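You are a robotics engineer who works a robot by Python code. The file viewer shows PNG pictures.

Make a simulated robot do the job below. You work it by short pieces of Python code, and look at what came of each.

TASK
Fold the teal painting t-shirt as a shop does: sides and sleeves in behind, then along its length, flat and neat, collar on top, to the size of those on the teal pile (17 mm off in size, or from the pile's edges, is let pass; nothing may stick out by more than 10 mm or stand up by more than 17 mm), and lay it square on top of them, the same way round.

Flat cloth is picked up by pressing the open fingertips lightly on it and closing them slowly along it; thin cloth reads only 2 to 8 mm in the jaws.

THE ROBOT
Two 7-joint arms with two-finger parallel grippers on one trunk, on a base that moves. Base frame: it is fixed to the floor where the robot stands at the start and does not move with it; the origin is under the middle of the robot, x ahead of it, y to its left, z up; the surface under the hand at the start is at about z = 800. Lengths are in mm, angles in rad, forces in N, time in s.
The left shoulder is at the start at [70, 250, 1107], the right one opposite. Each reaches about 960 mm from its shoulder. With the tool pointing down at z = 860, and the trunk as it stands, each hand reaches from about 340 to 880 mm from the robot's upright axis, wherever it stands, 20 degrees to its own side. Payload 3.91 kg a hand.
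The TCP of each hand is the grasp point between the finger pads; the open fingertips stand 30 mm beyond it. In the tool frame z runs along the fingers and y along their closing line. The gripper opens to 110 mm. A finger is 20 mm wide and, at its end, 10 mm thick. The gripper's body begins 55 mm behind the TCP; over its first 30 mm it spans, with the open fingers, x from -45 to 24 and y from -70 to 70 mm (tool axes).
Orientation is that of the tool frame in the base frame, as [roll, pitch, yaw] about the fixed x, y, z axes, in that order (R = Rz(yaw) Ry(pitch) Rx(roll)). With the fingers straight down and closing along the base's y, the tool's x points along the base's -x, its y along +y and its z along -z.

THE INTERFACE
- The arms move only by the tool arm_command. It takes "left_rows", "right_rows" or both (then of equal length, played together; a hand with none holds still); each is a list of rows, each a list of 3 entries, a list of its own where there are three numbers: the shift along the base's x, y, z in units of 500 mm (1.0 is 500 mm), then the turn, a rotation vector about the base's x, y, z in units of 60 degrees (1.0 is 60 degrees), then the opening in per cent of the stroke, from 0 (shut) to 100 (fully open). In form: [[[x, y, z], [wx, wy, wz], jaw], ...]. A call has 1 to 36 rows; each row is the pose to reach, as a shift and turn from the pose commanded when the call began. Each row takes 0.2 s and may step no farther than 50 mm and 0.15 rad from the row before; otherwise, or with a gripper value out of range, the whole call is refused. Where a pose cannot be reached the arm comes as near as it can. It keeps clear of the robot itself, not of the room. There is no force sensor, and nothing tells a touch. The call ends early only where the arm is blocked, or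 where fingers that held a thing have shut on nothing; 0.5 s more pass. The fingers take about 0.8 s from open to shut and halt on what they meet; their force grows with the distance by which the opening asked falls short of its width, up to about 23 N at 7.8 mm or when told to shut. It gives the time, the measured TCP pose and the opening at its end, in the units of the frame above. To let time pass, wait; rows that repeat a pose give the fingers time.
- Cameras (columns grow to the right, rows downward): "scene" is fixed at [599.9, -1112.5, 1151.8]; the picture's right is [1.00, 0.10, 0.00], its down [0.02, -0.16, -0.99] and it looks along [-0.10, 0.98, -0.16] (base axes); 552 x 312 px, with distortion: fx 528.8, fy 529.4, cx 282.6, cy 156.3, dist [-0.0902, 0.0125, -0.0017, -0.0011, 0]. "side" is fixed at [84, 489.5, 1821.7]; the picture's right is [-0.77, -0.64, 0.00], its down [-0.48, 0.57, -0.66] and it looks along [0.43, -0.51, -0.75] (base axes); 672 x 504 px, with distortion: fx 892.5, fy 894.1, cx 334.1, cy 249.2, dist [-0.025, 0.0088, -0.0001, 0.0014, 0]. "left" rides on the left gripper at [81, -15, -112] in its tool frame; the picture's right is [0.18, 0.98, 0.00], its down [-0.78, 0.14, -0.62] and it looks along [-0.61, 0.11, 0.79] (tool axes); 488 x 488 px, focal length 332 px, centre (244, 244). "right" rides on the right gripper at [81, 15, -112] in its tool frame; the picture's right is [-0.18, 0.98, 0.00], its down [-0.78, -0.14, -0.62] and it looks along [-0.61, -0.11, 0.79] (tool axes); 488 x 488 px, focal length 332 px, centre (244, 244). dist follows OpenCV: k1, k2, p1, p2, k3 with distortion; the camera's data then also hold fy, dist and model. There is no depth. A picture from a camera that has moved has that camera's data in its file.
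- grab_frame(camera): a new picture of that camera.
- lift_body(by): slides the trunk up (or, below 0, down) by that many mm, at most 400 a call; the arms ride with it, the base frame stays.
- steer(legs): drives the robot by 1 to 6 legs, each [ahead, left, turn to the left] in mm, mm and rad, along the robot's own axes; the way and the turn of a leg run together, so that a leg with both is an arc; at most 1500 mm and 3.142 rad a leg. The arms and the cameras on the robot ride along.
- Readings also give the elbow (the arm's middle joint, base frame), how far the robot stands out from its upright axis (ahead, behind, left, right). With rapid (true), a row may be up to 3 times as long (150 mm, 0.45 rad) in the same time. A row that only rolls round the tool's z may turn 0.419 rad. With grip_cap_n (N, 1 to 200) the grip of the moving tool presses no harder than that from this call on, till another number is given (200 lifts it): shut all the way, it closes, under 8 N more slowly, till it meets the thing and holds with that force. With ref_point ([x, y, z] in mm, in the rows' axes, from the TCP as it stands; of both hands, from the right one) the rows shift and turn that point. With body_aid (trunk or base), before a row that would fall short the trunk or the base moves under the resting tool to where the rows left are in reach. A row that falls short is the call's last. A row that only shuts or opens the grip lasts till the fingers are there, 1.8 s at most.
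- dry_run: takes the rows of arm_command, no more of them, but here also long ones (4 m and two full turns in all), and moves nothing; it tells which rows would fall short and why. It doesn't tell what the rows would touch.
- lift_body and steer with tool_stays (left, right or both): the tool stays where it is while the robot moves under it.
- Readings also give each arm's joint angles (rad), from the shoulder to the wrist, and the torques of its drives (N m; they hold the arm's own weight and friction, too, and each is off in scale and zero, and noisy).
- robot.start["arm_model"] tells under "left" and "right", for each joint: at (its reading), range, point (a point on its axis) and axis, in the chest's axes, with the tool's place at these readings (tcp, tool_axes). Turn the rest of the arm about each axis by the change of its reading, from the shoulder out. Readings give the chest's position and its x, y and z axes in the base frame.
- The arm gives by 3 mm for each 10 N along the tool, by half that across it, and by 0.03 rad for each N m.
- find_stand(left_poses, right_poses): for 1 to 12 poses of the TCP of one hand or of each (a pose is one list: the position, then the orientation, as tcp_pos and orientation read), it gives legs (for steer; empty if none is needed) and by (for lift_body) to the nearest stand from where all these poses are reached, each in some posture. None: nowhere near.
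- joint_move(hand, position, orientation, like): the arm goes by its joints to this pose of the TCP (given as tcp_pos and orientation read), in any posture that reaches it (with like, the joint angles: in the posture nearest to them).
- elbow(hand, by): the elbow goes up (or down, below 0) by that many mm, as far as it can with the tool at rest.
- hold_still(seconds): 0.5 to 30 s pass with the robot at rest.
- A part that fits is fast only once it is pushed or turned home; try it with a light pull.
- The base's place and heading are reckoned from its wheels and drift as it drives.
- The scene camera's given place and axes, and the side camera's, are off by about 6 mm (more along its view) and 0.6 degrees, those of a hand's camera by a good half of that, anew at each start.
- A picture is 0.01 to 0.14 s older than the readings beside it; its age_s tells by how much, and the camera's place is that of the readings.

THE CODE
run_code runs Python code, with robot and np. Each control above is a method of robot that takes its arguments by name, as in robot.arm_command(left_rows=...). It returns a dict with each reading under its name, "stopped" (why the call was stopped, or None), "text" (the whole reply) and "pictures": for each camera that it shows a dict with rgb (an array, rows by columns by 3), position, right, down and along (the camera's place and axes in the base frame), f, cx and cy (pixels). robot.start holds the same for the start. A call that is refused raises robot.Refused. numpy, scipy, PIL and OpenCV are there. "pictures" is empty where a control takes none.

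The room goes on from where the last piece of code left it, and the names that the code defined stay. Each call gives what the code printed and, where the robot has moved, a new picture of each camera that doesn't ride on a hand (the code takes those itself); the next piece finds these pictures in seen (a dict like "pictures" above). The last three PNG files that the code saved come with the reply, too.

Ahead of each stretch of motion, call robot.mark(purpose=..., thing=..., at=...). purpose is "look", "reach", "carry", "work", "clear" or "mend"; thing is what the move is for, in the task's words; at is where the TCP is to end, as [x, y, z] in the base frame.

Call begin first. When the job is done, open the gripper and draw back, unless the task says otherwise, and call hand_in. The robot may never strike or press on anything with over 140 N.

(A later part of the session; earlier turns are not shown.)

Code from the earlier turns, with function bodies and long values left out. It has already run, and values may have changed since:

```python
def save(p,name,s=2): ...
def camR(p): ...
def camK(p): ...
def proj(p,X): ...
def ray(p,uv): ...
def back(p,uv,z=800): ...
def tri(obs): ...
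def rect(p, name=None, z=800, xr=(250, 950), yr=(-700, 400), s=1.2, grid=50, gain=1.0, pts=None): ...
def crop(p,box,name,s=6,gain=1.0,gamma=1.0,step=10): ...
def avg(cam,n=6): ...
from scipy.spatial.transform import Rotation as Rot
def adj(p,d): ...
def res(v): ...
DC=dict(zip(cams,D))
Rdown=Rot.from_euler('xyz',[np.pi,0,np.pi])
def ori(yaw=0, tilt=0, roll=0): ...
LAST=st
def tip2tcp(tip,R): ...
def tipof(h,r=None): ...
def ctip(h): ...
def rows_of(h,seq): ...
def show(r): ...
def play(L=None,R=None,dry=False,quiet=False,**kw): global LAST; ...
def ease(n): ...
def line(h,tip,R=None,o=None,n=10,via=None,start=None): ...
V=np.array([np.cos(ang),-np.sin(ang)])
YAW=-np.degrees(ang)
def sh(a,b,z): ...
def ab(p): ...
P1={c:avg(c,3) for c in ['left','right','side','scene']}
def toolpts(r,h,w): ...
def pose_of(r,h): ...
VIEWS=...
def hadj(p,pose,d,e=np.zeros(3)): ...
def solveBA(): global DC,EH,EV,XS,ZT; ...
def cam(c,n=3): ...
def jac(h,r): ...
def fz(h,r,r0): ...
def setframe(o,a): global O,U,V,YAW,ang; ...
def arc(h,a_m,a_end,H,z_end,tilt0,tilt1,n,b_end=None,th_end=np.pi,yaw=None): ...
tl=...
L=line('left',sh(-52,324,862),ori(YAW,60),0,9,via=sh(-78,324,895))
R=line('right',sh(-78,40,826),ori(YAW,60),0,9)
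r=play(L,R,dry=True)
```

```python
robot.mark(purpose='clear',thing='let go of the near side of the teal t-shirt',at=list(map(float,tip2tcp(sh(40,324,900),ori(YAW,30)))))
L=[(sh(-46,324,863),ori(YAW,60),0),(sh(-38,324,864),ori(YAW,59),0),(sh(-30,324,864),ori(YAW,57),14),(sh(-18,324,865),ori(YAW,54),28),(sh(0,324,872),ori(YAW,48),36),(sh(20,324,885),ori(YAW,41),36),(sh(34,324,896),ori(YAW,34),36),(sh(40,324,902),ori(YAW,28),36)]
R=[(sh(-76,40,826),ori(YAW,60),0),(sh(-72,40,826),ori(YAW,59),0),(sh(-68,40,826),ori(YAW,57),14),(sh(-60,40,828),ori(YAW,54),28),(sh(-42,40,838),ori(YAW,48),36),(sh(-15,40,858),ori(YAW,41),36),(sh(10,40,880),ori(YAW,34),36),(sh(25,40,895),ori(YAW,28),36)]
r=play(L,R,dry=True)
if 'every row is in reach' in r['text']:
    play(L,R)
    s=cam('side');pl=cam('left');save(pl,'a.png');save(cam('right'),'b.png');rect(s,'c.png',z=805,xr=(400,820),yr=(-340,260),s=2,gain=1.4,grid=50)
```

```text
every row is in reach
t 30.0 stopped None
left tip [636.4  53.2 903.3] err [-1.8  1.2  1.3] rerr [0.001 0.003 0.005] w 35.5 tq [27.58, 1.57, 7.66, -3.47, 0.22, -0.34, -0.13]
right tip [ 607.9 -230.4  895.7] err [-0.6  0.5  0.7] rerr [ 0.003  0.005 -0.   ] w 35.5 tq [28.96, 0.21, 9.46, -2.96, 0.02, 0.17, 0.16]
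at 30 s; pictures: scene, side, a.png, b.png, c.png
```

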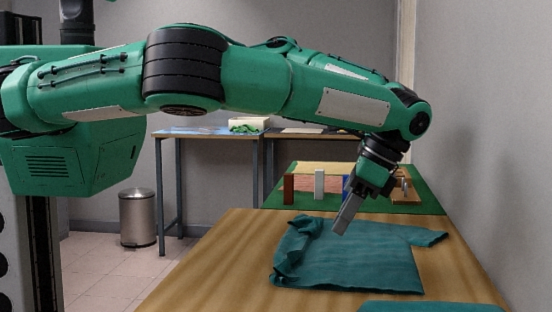

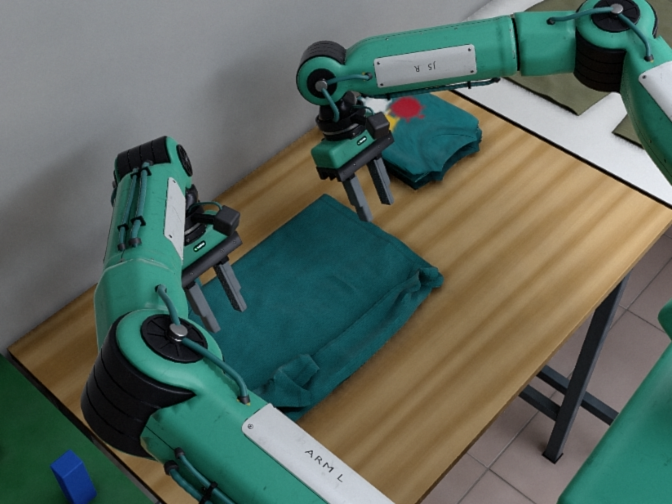

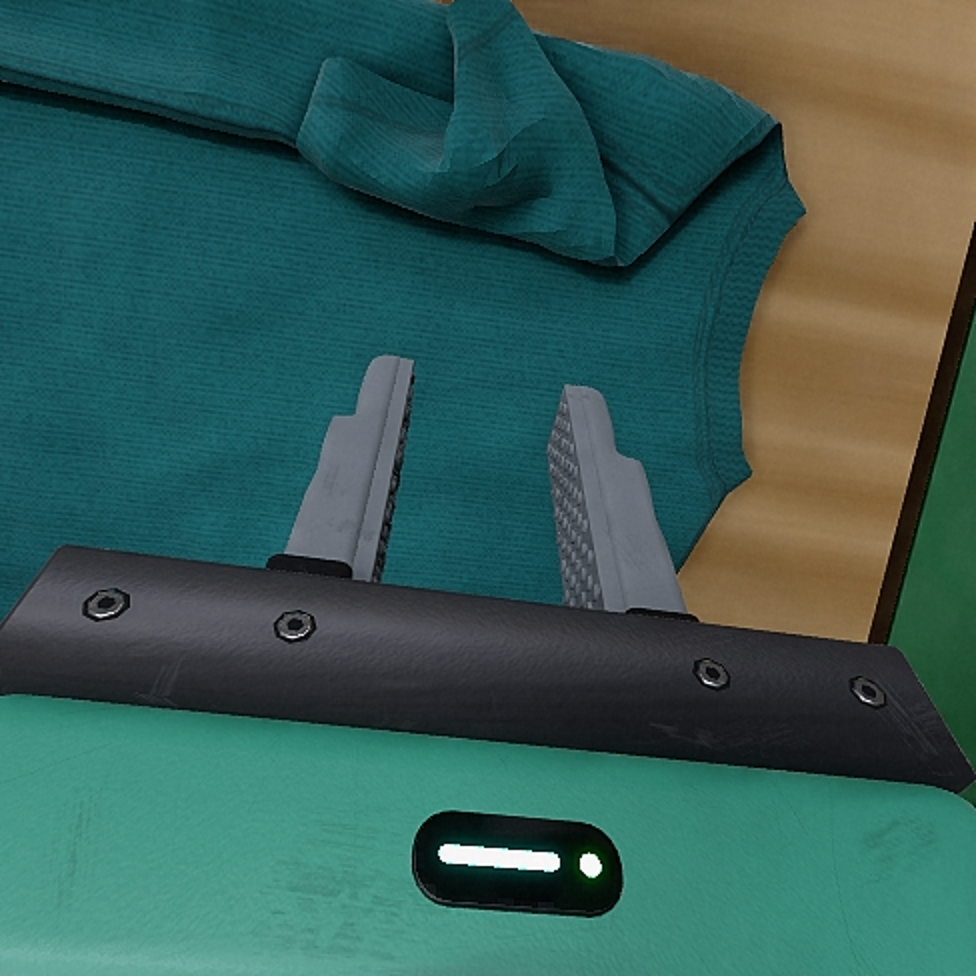

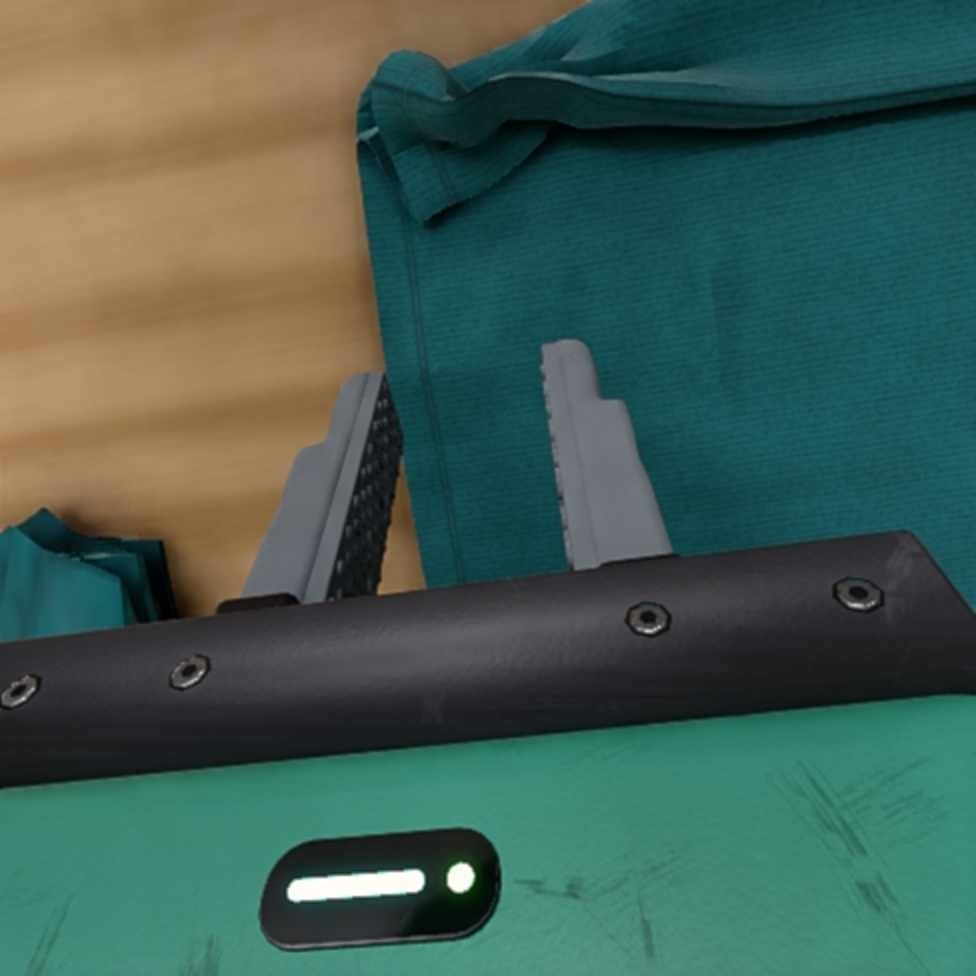

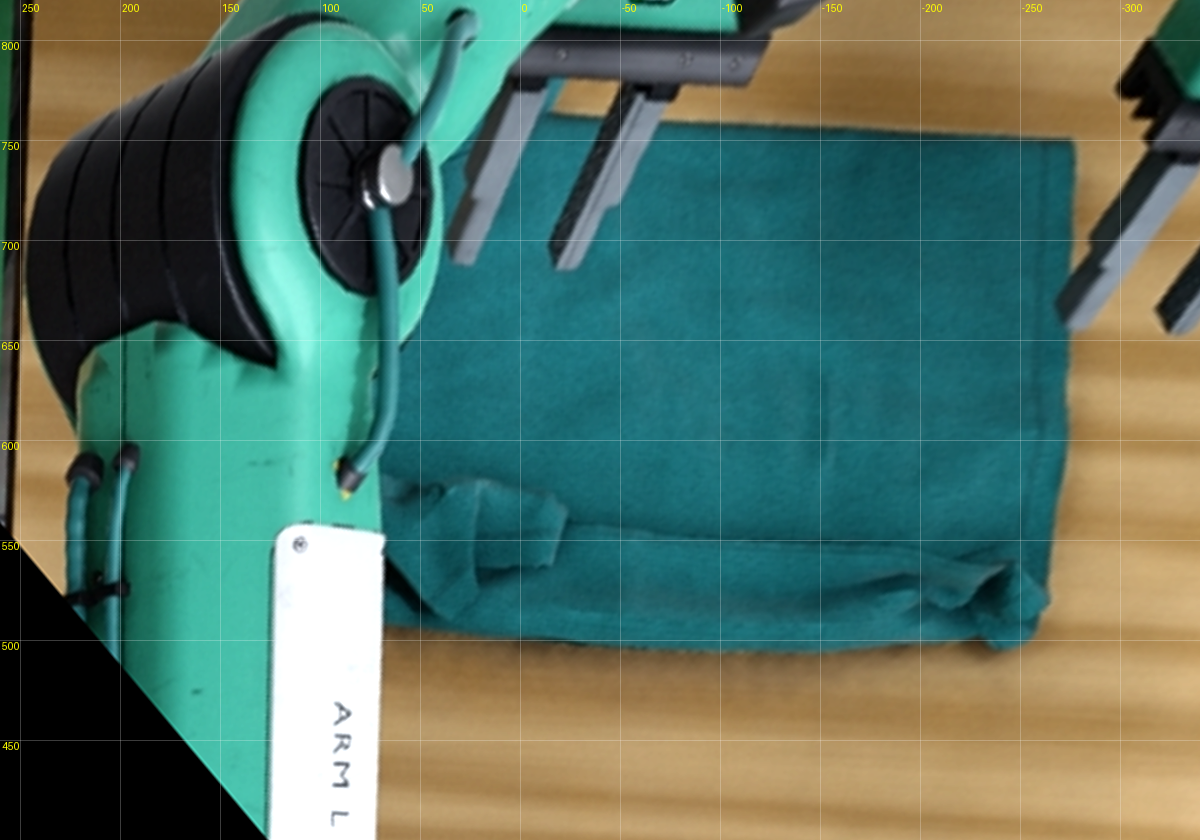

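```python
pr=cam('right',5);pl=cam('left',5);s=cam('side',5);c=cam('scene',5)
crop(pr,(160,0,380,140),'a.png',6,1.8,0.75,20)
crop(c,(255,205,355,300),'b.png',11,1.5,0.7,10)
crop(s,(230,245,455,425),'c.png',6,1.8,0.8,20)
```

```text
at 30 s; pictures: a.png, b.png, c.png
```

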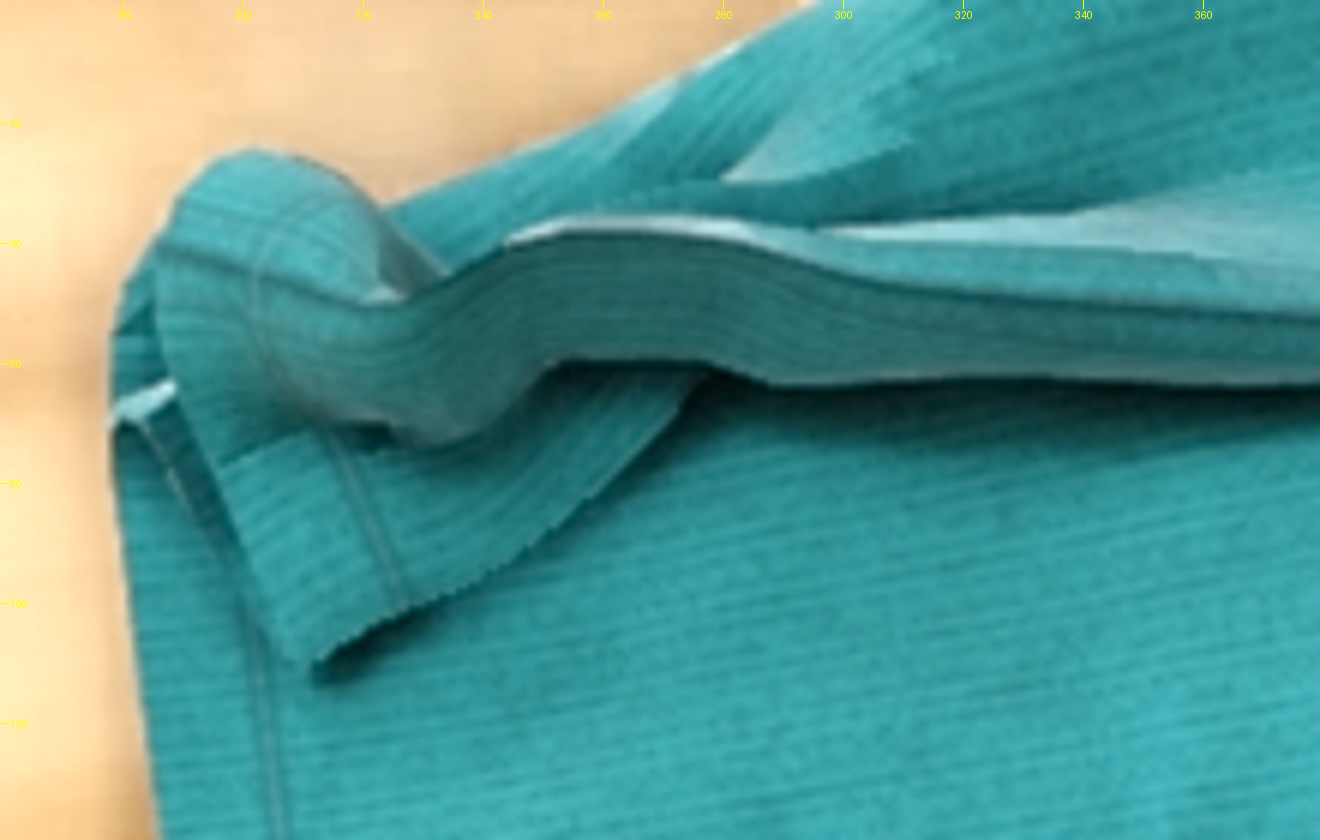

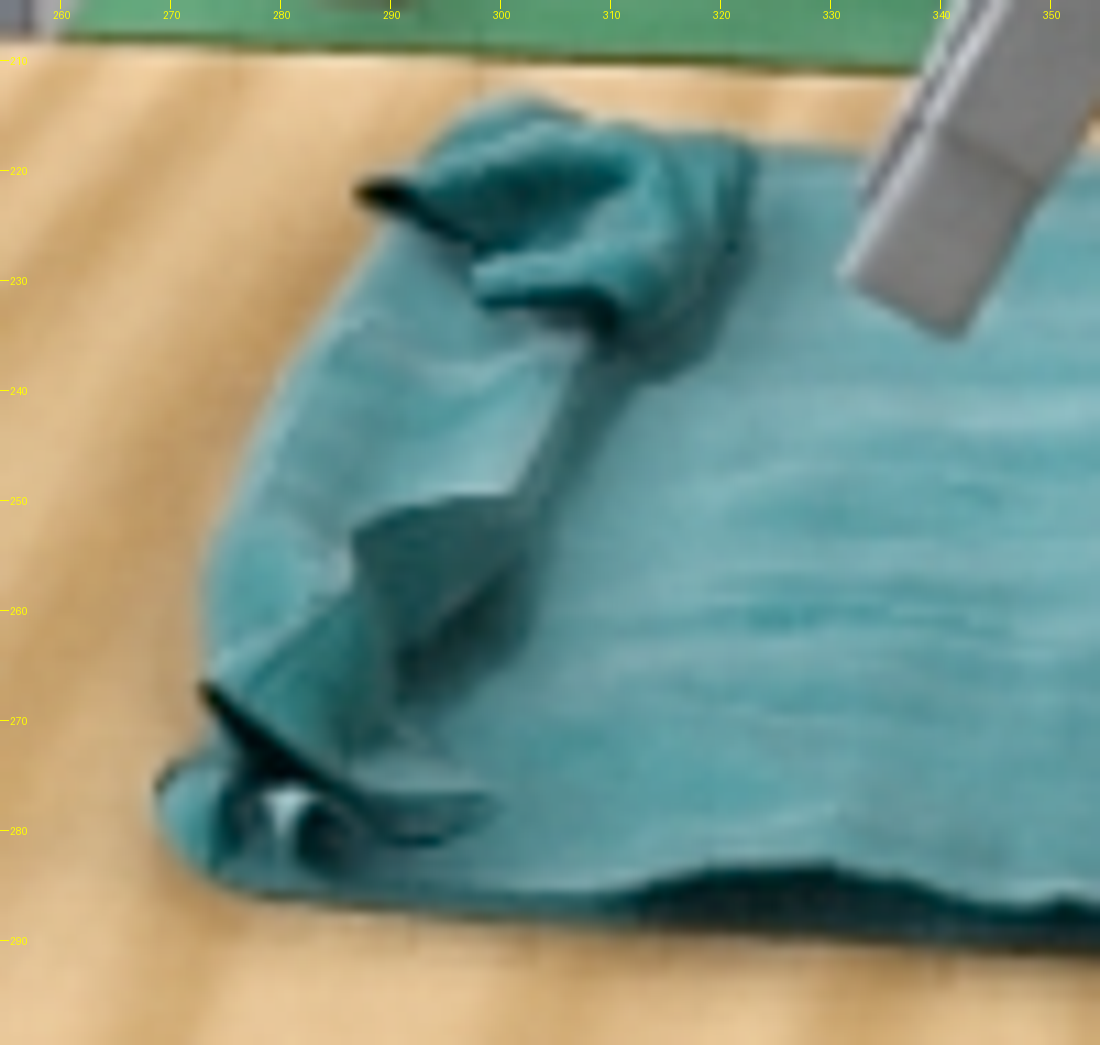

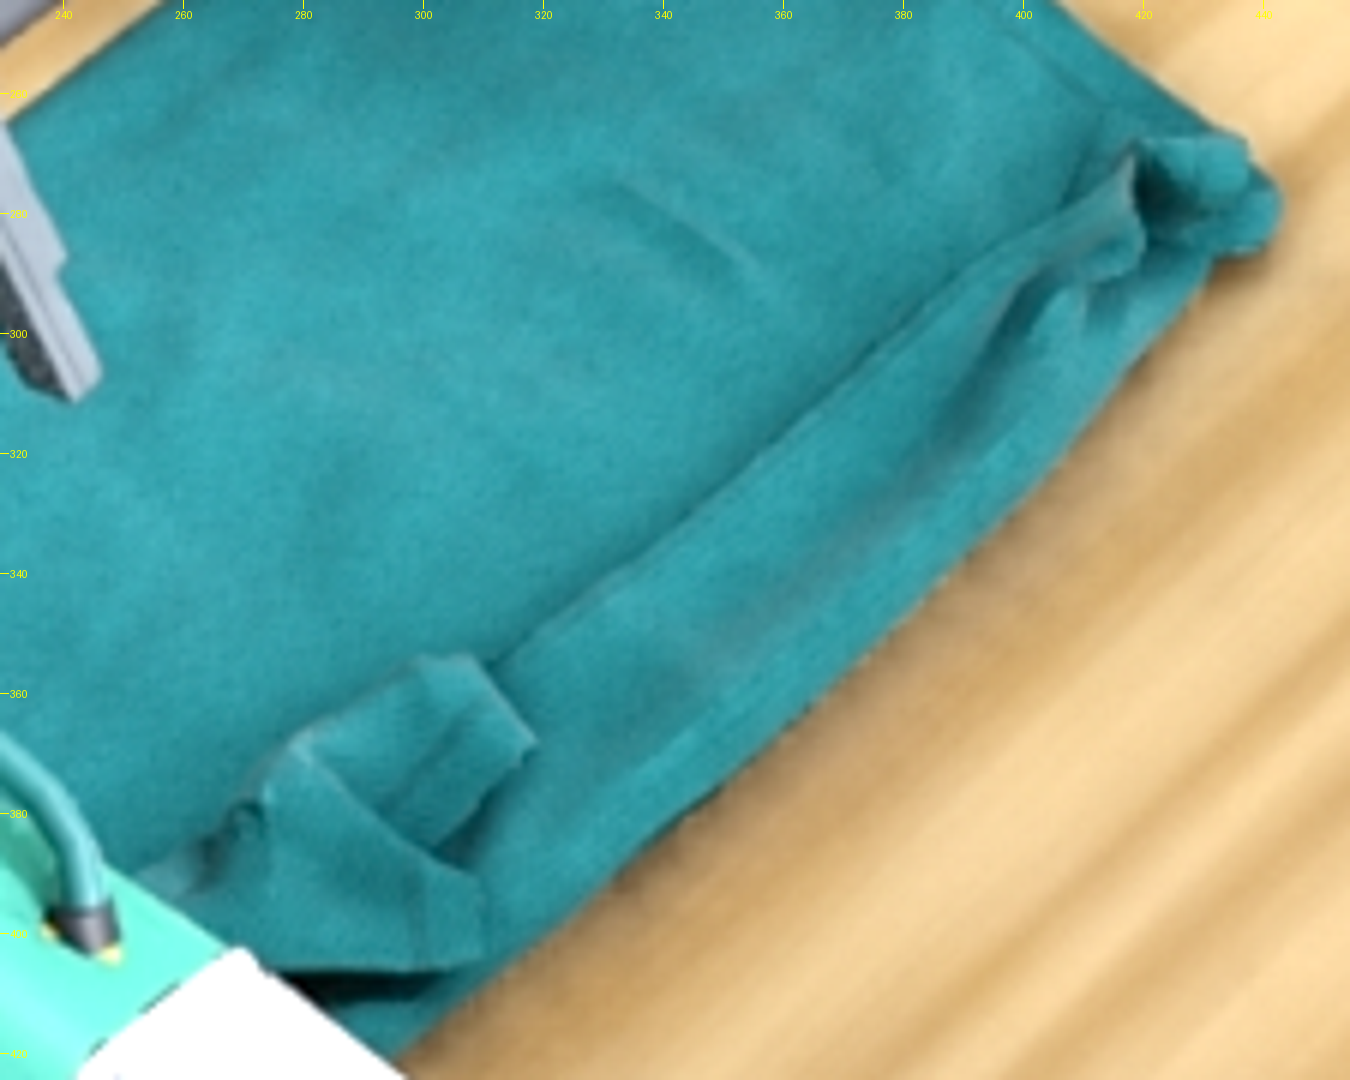

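```python
def epi(p,uv,others,zs):
    for z in zs:
        X=back(p,uv,z);print('  ',z,X[:2].round(1),ab(X).round(0),[proj(q,X).round(1).tolist() for q in others])
for n,uv in [('corner',(186,41)),('kink',(222,50)),('peak',(262,37)),('seam340',(340,49)),('backfold',(212,110))]:
    print(n);epi(pr,uv,[s,c],[808,816,824,832,840])
print('tip',tri([(s,np.array([310,404.])),(c,np.array([287,222.]))]))
print('lowcuff',tri([(s,np.array([318.5,368.])),(c,np.array([297.5,230.5])),(pl,np.array([163,29.]))]))
print('armpit top',tri([(s,np.array([304,354.])),(pl,np.array([150,66.]))]))
print('pleat',tri([(s,np.array([279,368.])),(pl,np.array([222,87.]))]))
epi(pl,(312,133),[s,c],[808,816,824])
rect(pl,'a.png',z=818,xr=(480,680),yr=(-60,200),s=4,gain=1.8,grid=20)
```

```text
corner
   808 [ 497.1 -250.6] [-85.  14.] [[443.7, 279.3], [268.8, 276.9]]
   816 [ 500.6 -249.4] [-82.  16.] [[441.7, 275.1], [270.9, 272.3]]
   824 [ 504.1 -248.1] [-78.  17.] [[439.8, 271.0], [272.9, 267.7]]
   832 [ 507.6 -246.9] [-75.  19.] [[437.8, 266.7], [275.0, 263.1]]
   840 [ 511.1 -245.7] [-72.  20.] [[435.8, 262.5], [277.1, 258.5]]
kink
   808 [ 508.6 -227.3] [-75.  38.] [[428.0, 284.8], [276.9, 272.2]]
   816 [ 511.7 -226.8] [-72.  39.] [[426.5, 280.5], [278.7, 267.8]]
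   824 [ 514.9 -226.4] [-69.  40.] [[425.0, 276.1], [280.5, 263.5]]
   832 [ 518.  -225.9] [-66.  40.] [[423.5, 271.7], [282.3, 259.1]]
   840 [ 521.1 -225.4] [-63.  41.] [[422.0, 267.3], [284.1, 254.7]]
peak
   808 [ 507.1 -198.8] [-78.  67.] [[417.2, 297.1], [277.7, 266.4]]
   816 [ 510.3 -199.2] [-75.  67.] [[416.0, 292.3], [279.4, 262.3]]
   824 [ 513.5 -199.6] [-72.  66.] [[414.8, 287.5], [281.1, 258.3]]
   832 [ 516.6 -200.1] [-68.  66.] [[413.6, 282.7], [282.9, 254.2]]
   840 [ 519.8 -200.5] [-65.  66.] [[412.4, 277.9], [284.6, 250.1]]
seam340
   808 [ 526.9 -149. ] [-61. 117.] [[385.4, 311.0], [290.7, 257.4]]
   816 [ 529.4 -151.1] [-58. 116.] [[385.1, 305.8], [292.0, 253.8]]
   824 [ 531.9 -153.1] [-56. 114.] [[384.9, 300.6], [293.3, 250.2]]
   832 [ 534.5 -155.2] [-53. 112.] [[384.6, 295.3], [294.6, 246.5]]
   840 [ 537.  -157.2] [-50. 110.] [[384.3, 290.0], [295.9, 242.8]]
backfold
   808 [ 545.4 -242.9] [-37.  25.] [[414.2, 266.2], [297.2, 276.2]]
   816 [ 547.4 -242. ] [-35.  26.] [[413.1, 262.5], [298.3, 271.7]]
   824 [ 549.3 -241. ] [-34.  27.] [[412.0, 258.7], [299.5, 267.1]]
   832 [ 551.3 -240. ] [-32.  28.] [[410.9, 254.9], [300.7, 262.5]]
   840 [ 553.2 -239. ] [-30.  29.] [[409.8, 251.1], [301.9, 258.0]]
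tip (array([502.75794629,  42.84569555, 822.23726025]), [array([-0.1, -0.1]), array([-0.1,  0.1])])
lowcuff (array([530.25131646,  -6.914104  , 819.33981132]), [array([0.3, 1.2]), array([ 0.1, -0.5]), array([-1.6,  1.4])])
armpit top (array([557.07368374,  -9.71788394, 828.27407214]), [array([ 1. , -0.6]), array([2.2, 1.4])])
pleat (array([564.49401525,  36.05148364, 837.17510864]), [array([-1.2,  0.5]), array([-2.2, -1.9])])
   808 [581.6 109.6] [-20. 379.] [[231.5, 409.9], [322.5, 221.0]]
   816 [583.  107.5] [-18. 377.] [[231.3, 405.0], [323.1, 217.9]]
   824 [584.4 105.3] [-17. 374.] [[231.1, 400.1], [323.7, 214.9]]
at 30 s; pictures: a.png
```

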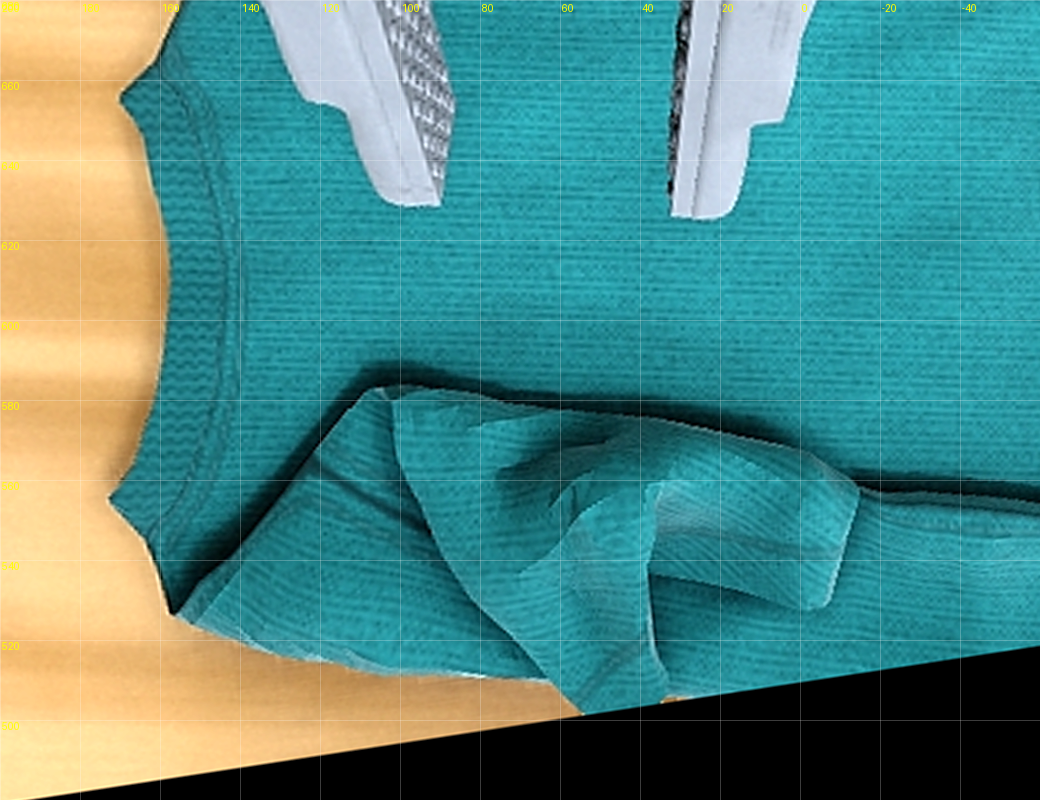

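```python
def ori2(tilt,spin,yaw=None):
    return Rot.from_euler('z',YAW if yaw is None else yaw,degrees=True)*Rot.from_euler('y',tilt,degrees=True)*Rot.from_euler('z',spin,degrees=True)*Rdown
pl1=hadj(P1['left'],VIEWS['left1'][2],DC['left'])
print('leg',back(pl1,(315,38),0),'side legs',back(s,(553,457),0),back(s,(520,395),0))
for sp in (-90,90):
    L=[([520,48,900],ori2(-10,sp/2),30),([480,48,850],ori2(-55,sp),30),([515,48,828],ori2(-55,sp),30),([570,50,890],ori2(0,sp),30),([650,58,822],ori2(30,sp),30),([650,58,822],ori2(40,sp),30)]
    R=[([520,-240,900],ori2(-10,-sp/2),30),([490,-240,850],ori2(-40,-sp),30),([515,-240,822],ori2(-40,-sp),30),([530,-240,840],ori2(0,-sp),30),([550,-250,815],ori2(45,-sp),30)]
    play(L,None,dry=True);play(None,R,dry=True)
print(LAST['left_joint angles'],LAST['right_joint angles'])
```

```text
leg [371.39395056 243.07760229   0.        ] side legs [ 334.80068319 -576.03368048    0.        ] [ 480.28965502 -667.78130256    0.        ]
every row is in reach
right hand would fall short: row 4, 5 (row 4: joint 3, 7 at its end (1 is at the shoulder); short by 24.0 mm and 0.419 rad; another posture of the arm reaches the last pose; with body_aid the robot looks for a place from which the rows are in reach)
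every row is in reach
every row is in reach
[1.815, 0.117, -2.117, 1.004, 2.379, -1.672, 0.67] [1.731, 0.576, -1.885, 1.302, -1.049, 1.754, -2.402]
at 30 s; pictures: scene, side
```

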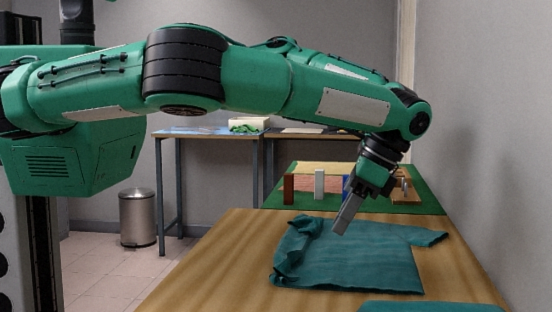

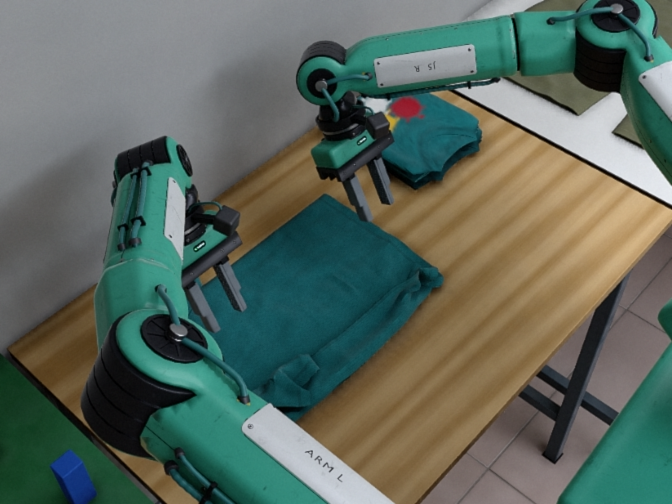

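```python
def nvec(tilt): # unit vector from near finger to far finger
    t=np.radians(tilt);return np.r_[V*np.cos(t),-np.sin(t)]
def from_near(corner,tilt,w): return np.array(corner,float)+nvec(tilt)*(w/2+0.9)
def from_far(corner,tilt,w): return np.array(corner,float)-nvec(tilt)*(w/2+0.9)
tL=from_near([488,46,819],-55,30);tR=from_near([492,-243,821],-42,30)
L=line('left',tL,ori2(-55,-90),30,20,via=[480,48,915]);R=line('right',tR,ori2(-42,-90),30,20,via=[485,-240,910])
r=play(L,R,dry=True)
if 'every row is in reach' in r['text']:
    robot.mark(purpose='mend',thing='take the turned-back sleeve tip and hem corner of the teal t-shirt',at=list(map(float,tip2tcp(*L[-1][:2]))))
    play(L,R)
    pl=cam('left');pr=cam('right');s=cam('side');c=cam('scene');save(pl,'a.png');save(pr,'b.png');crop(c,(235,195,355,300),'c.png',9,1.5,0.7,10)
```

```text
every row is in reach
t 35.0 stopped None
left tip [496.2  46.4 832.5] err [-0.9  0.8  0.5] rerr [0.003 0.003 0.003] w 29.6 tq [19.23, 1.91, 6.09, 1.06, -0.56, -0.5, -0.17]
right tip [ 503.  -242.7  832.5] err [-0.8  0.9  0.9] rerr [ 0.004  0.003 -0.002] w 29.6 tq [16.99, 1.53, 7.76, 2.45, -0.86, -0.19, 0.14]
at 35 s; pictures: scene, side, a.png, b.png, c.png
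```

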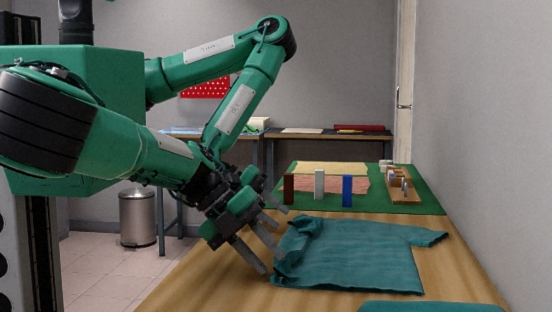

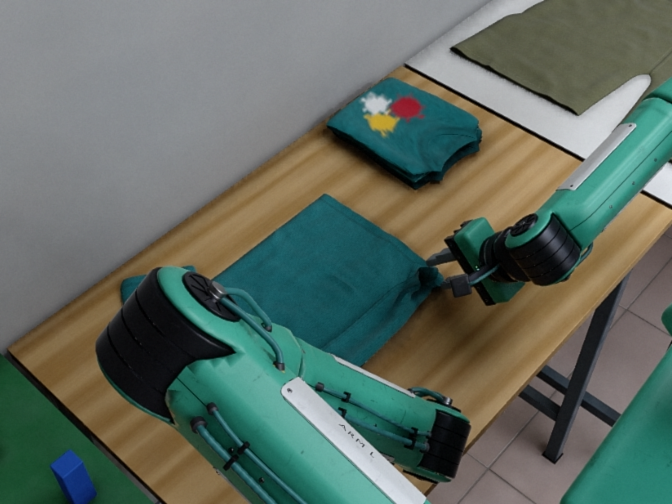

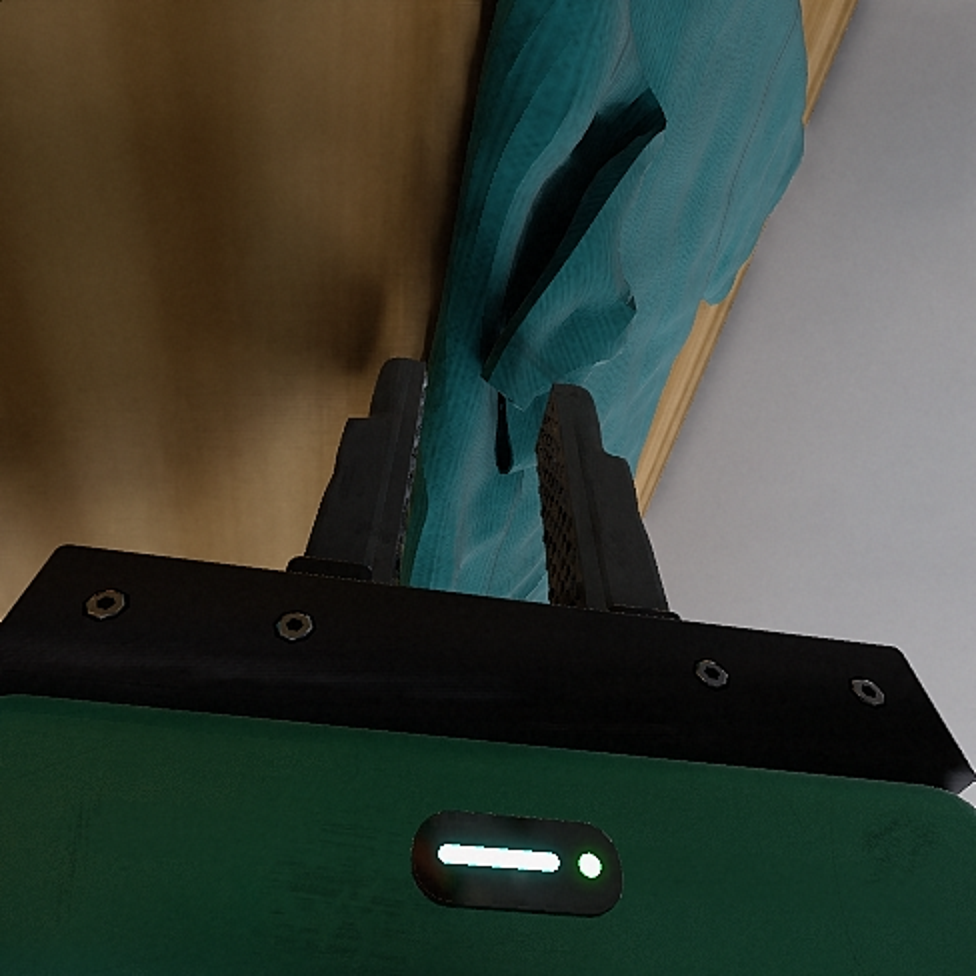

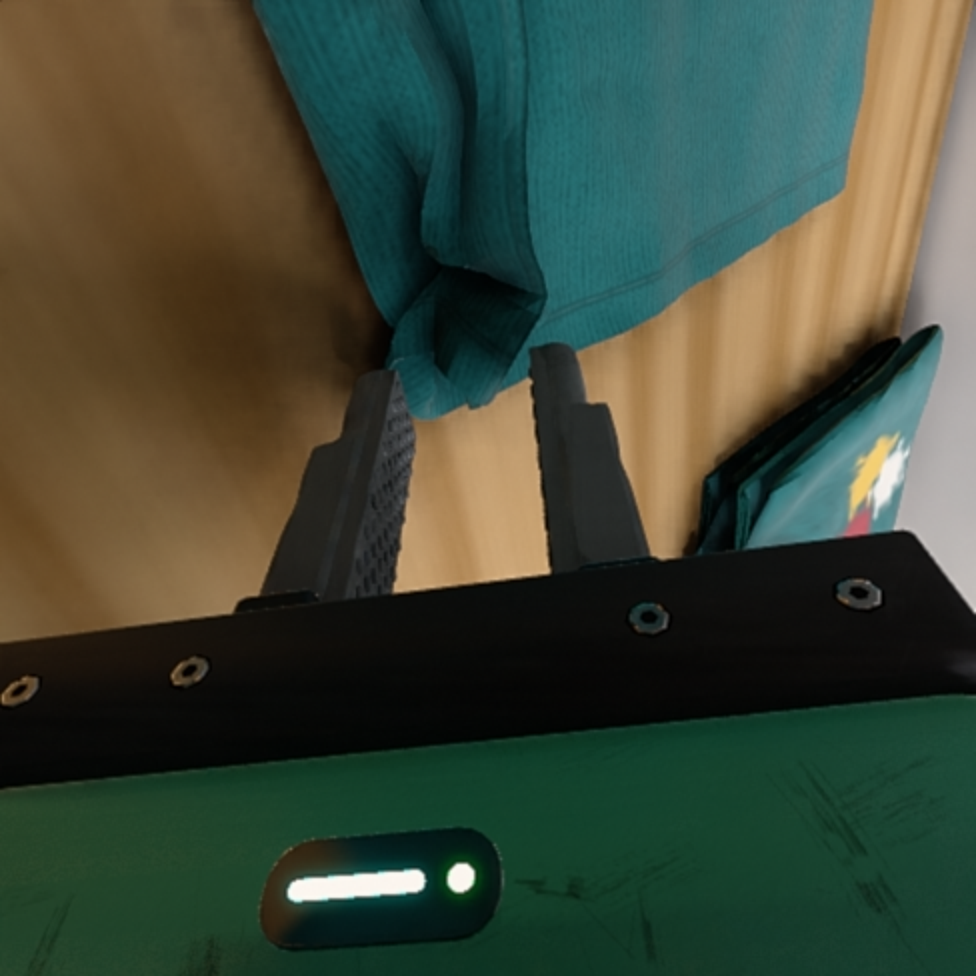

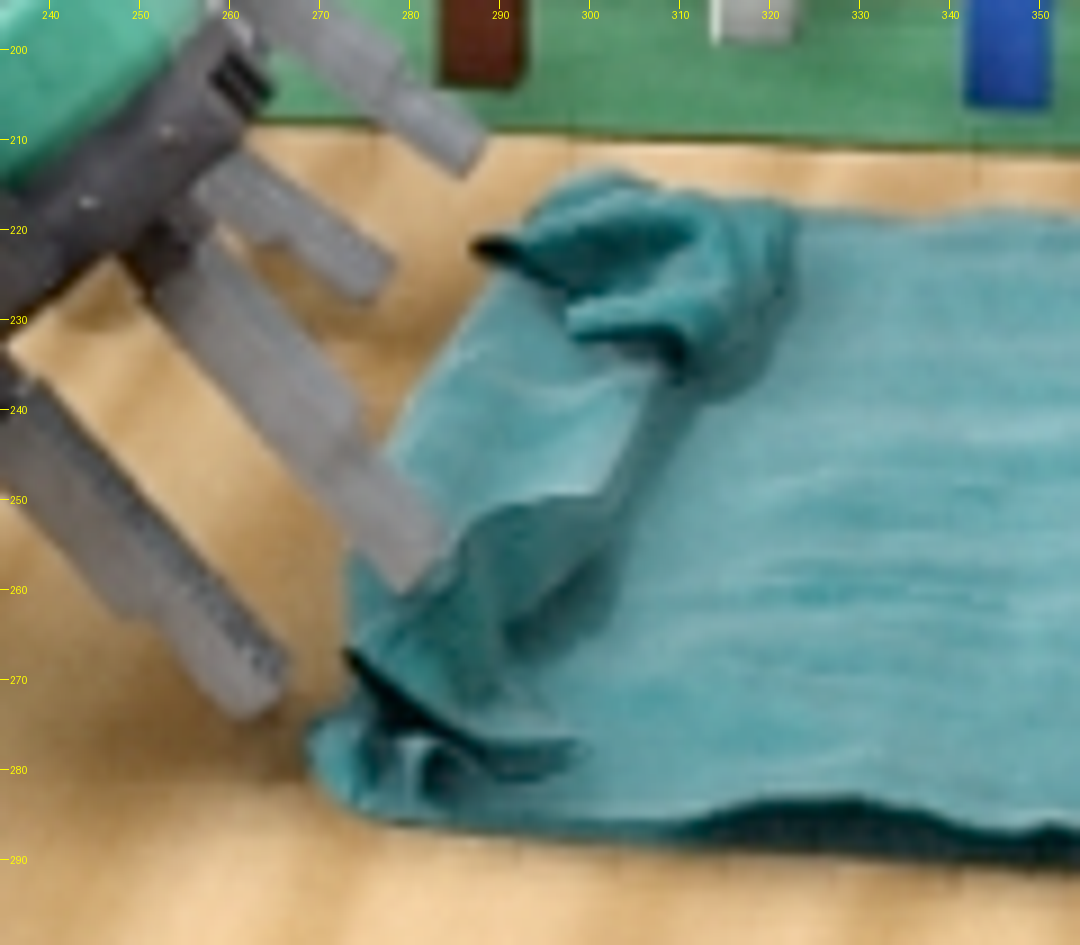

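```python
robot.mark(purpose='mend',thing='take the turned-back sleeve tip and hem corner of the teal t-shirt',at=[497,49,840])
cl=[((495,48,817.5),30),((503,49,817),30),((511,49,818),30),((518,49,819.5),30),((521,49,820.5),24),((522,49,821),18),((522,49,821),12),((522,49,821),4),((522,49,821),0)]
cr=[((497,-243,820),30),((504,-243,819.5),30),((510,-243,819),30),((515,-243,818.5),30),((517,-243,818.5),24),((518,-243,818.5),18),((518,-243,818.5),12),((518,-243,818.5),4),((518,-243,818.5),0)]
L=[(from_near(p,-55,max(w,3)),ori2(-55,-90),w) for p,w in cl];R=[(from_near(p,-42,max(w,3)),ori2(-42,-90),w) for p,w in cr]
play(L,R)
pl=cam('left');pr=cam('right');s=cam('side');c=cam('scene');save(pl,'a.png');save(pr,'b.png');crop(c,(235,195,355,300),'c.png',9,1.5,0.7,10)
```

```text
t 37.5 stopped None
left tip [523.   49.9 823.6] err [-0.3  1.   0.6] rerr [-0.004  0.006 -0.003] w 2.2 tq [19.31, 0.78, 7.04, 1.72, -0.76, -0.56, -0.15]
right tip [ 519.  -242.6  820.5] err [-0.8  0.5  0.4] rerr [ 0.002  0.001 -0.002] w 2.2 tq [16.9, 1.54, 7.84, 2.39, -0.85, -0.18, 0.16]
at 38 s; pictures: scene, side, a.png, b.png, c.png
```

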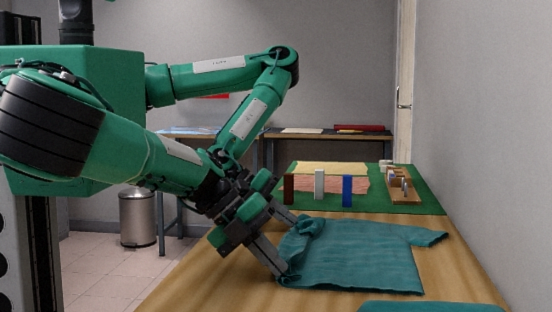

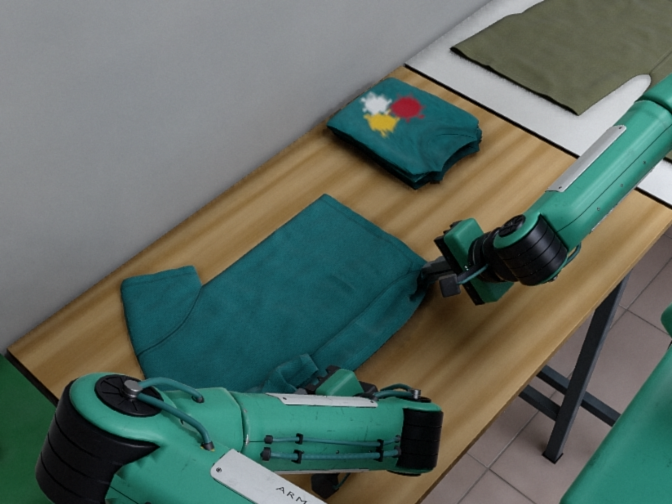

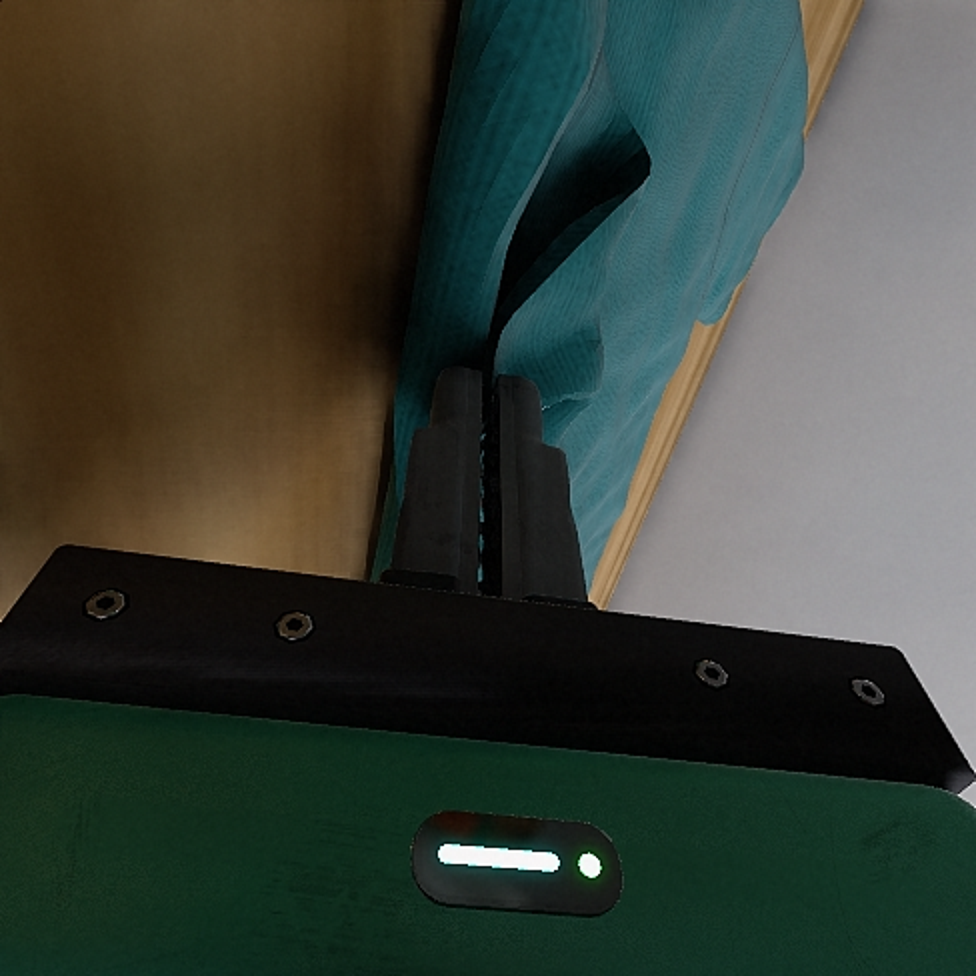

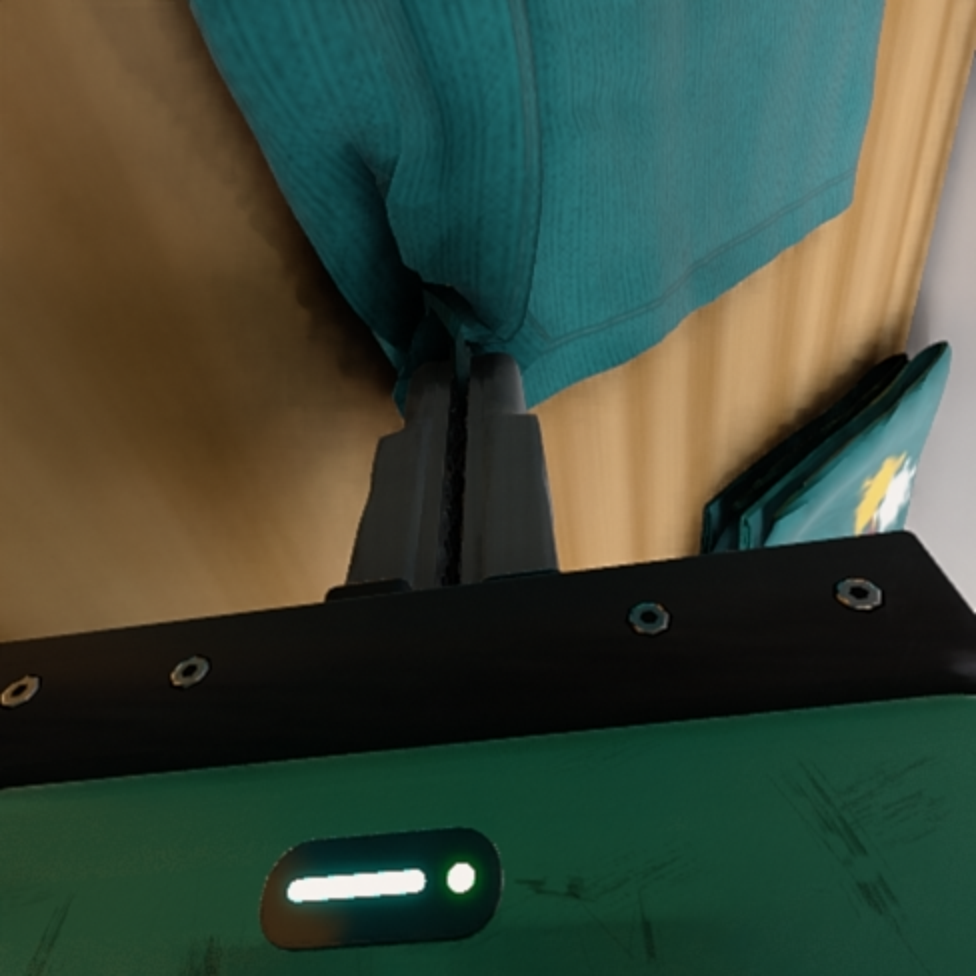

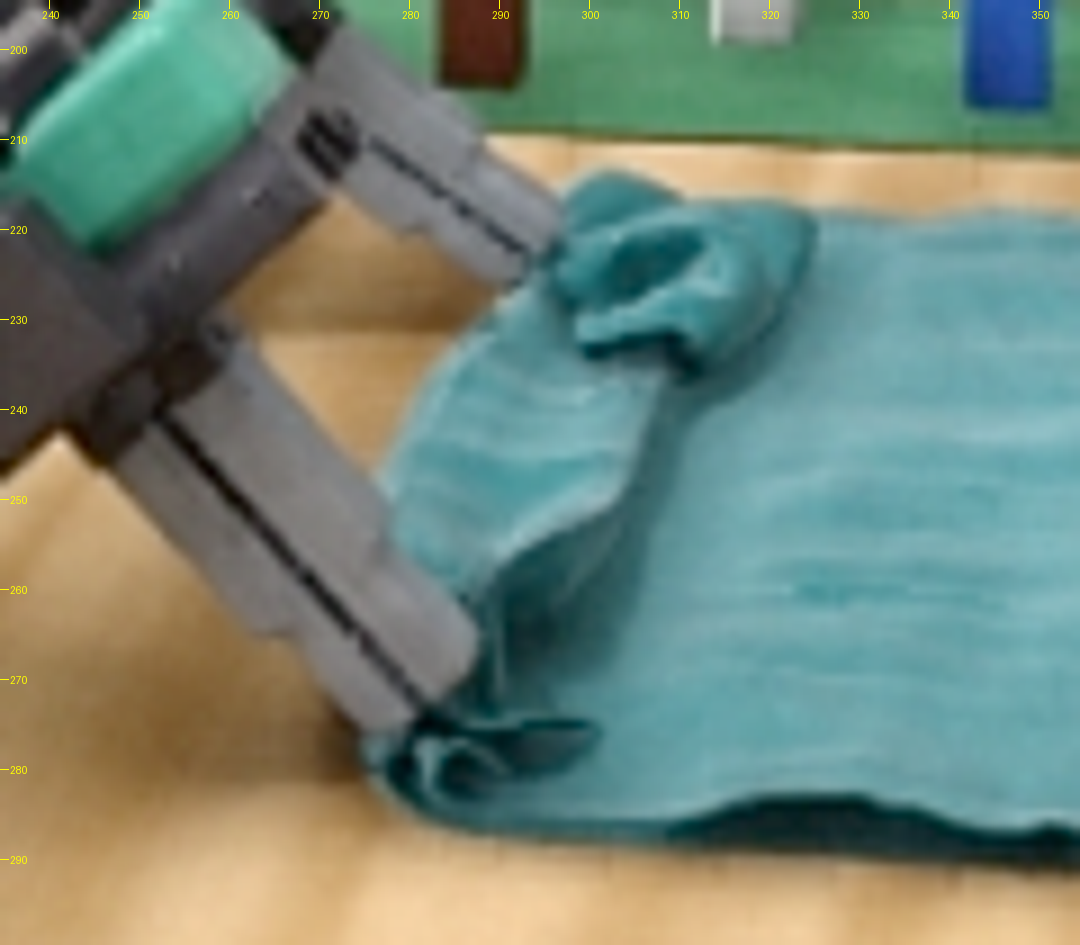

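```python
print(ab(ctip('left')),ab(ctip('right')))
L=line('left',sh(-12,339,920),ori2(22,-90),0,14,via=sh(-85,328,915));R=line('right',sh(-64,12,847),ori2(22,-90),0,14,via=sh(-80,18,842))
r=play(L,R,dry=True)
if 'every row is in reach' in r['text']:
    robot.mark(purpose='mend',thing='draw the near side and sleeve of the teal t-shirt out straight',at=list(map(float,tip2tcp(*L[-1][:2]))))
    play(L,R)
    pl=cam('left');pr=cam('right');s=cam('side');c=cam('scene');save(pl,'a.png');crop(c,(235,165,375,300),'b.png',7,1.5,0.7,10);crop(s,(180,220,460,480),'c.png',4,1.6,0.8,20)
```

```text
[-74.59752775 314.9768792 ] [-63.00799883  23.16366797]
every row is in reach
t 40.8 stopped None
left tip [586.5  70.9 920.9] err [-0.7  1.2  0.9] rerr [-0.005  0.001 -0.003] w 2.2 tq [26.0, 0.57, 9.46, -1.7, 0.15, -0.18, -0.25]
right tip [ 517.1 -252.8  847.7] err [-1.1  1.4  0.7] rerr [ 0.004 -0.003  0.001] w 2.2 tq [24.86, 0.81, 10.07, -1.19, -0.1, -0.08, 0.2]
at 41 s; pictures: scene, side, a.png, b.png, c.png
```

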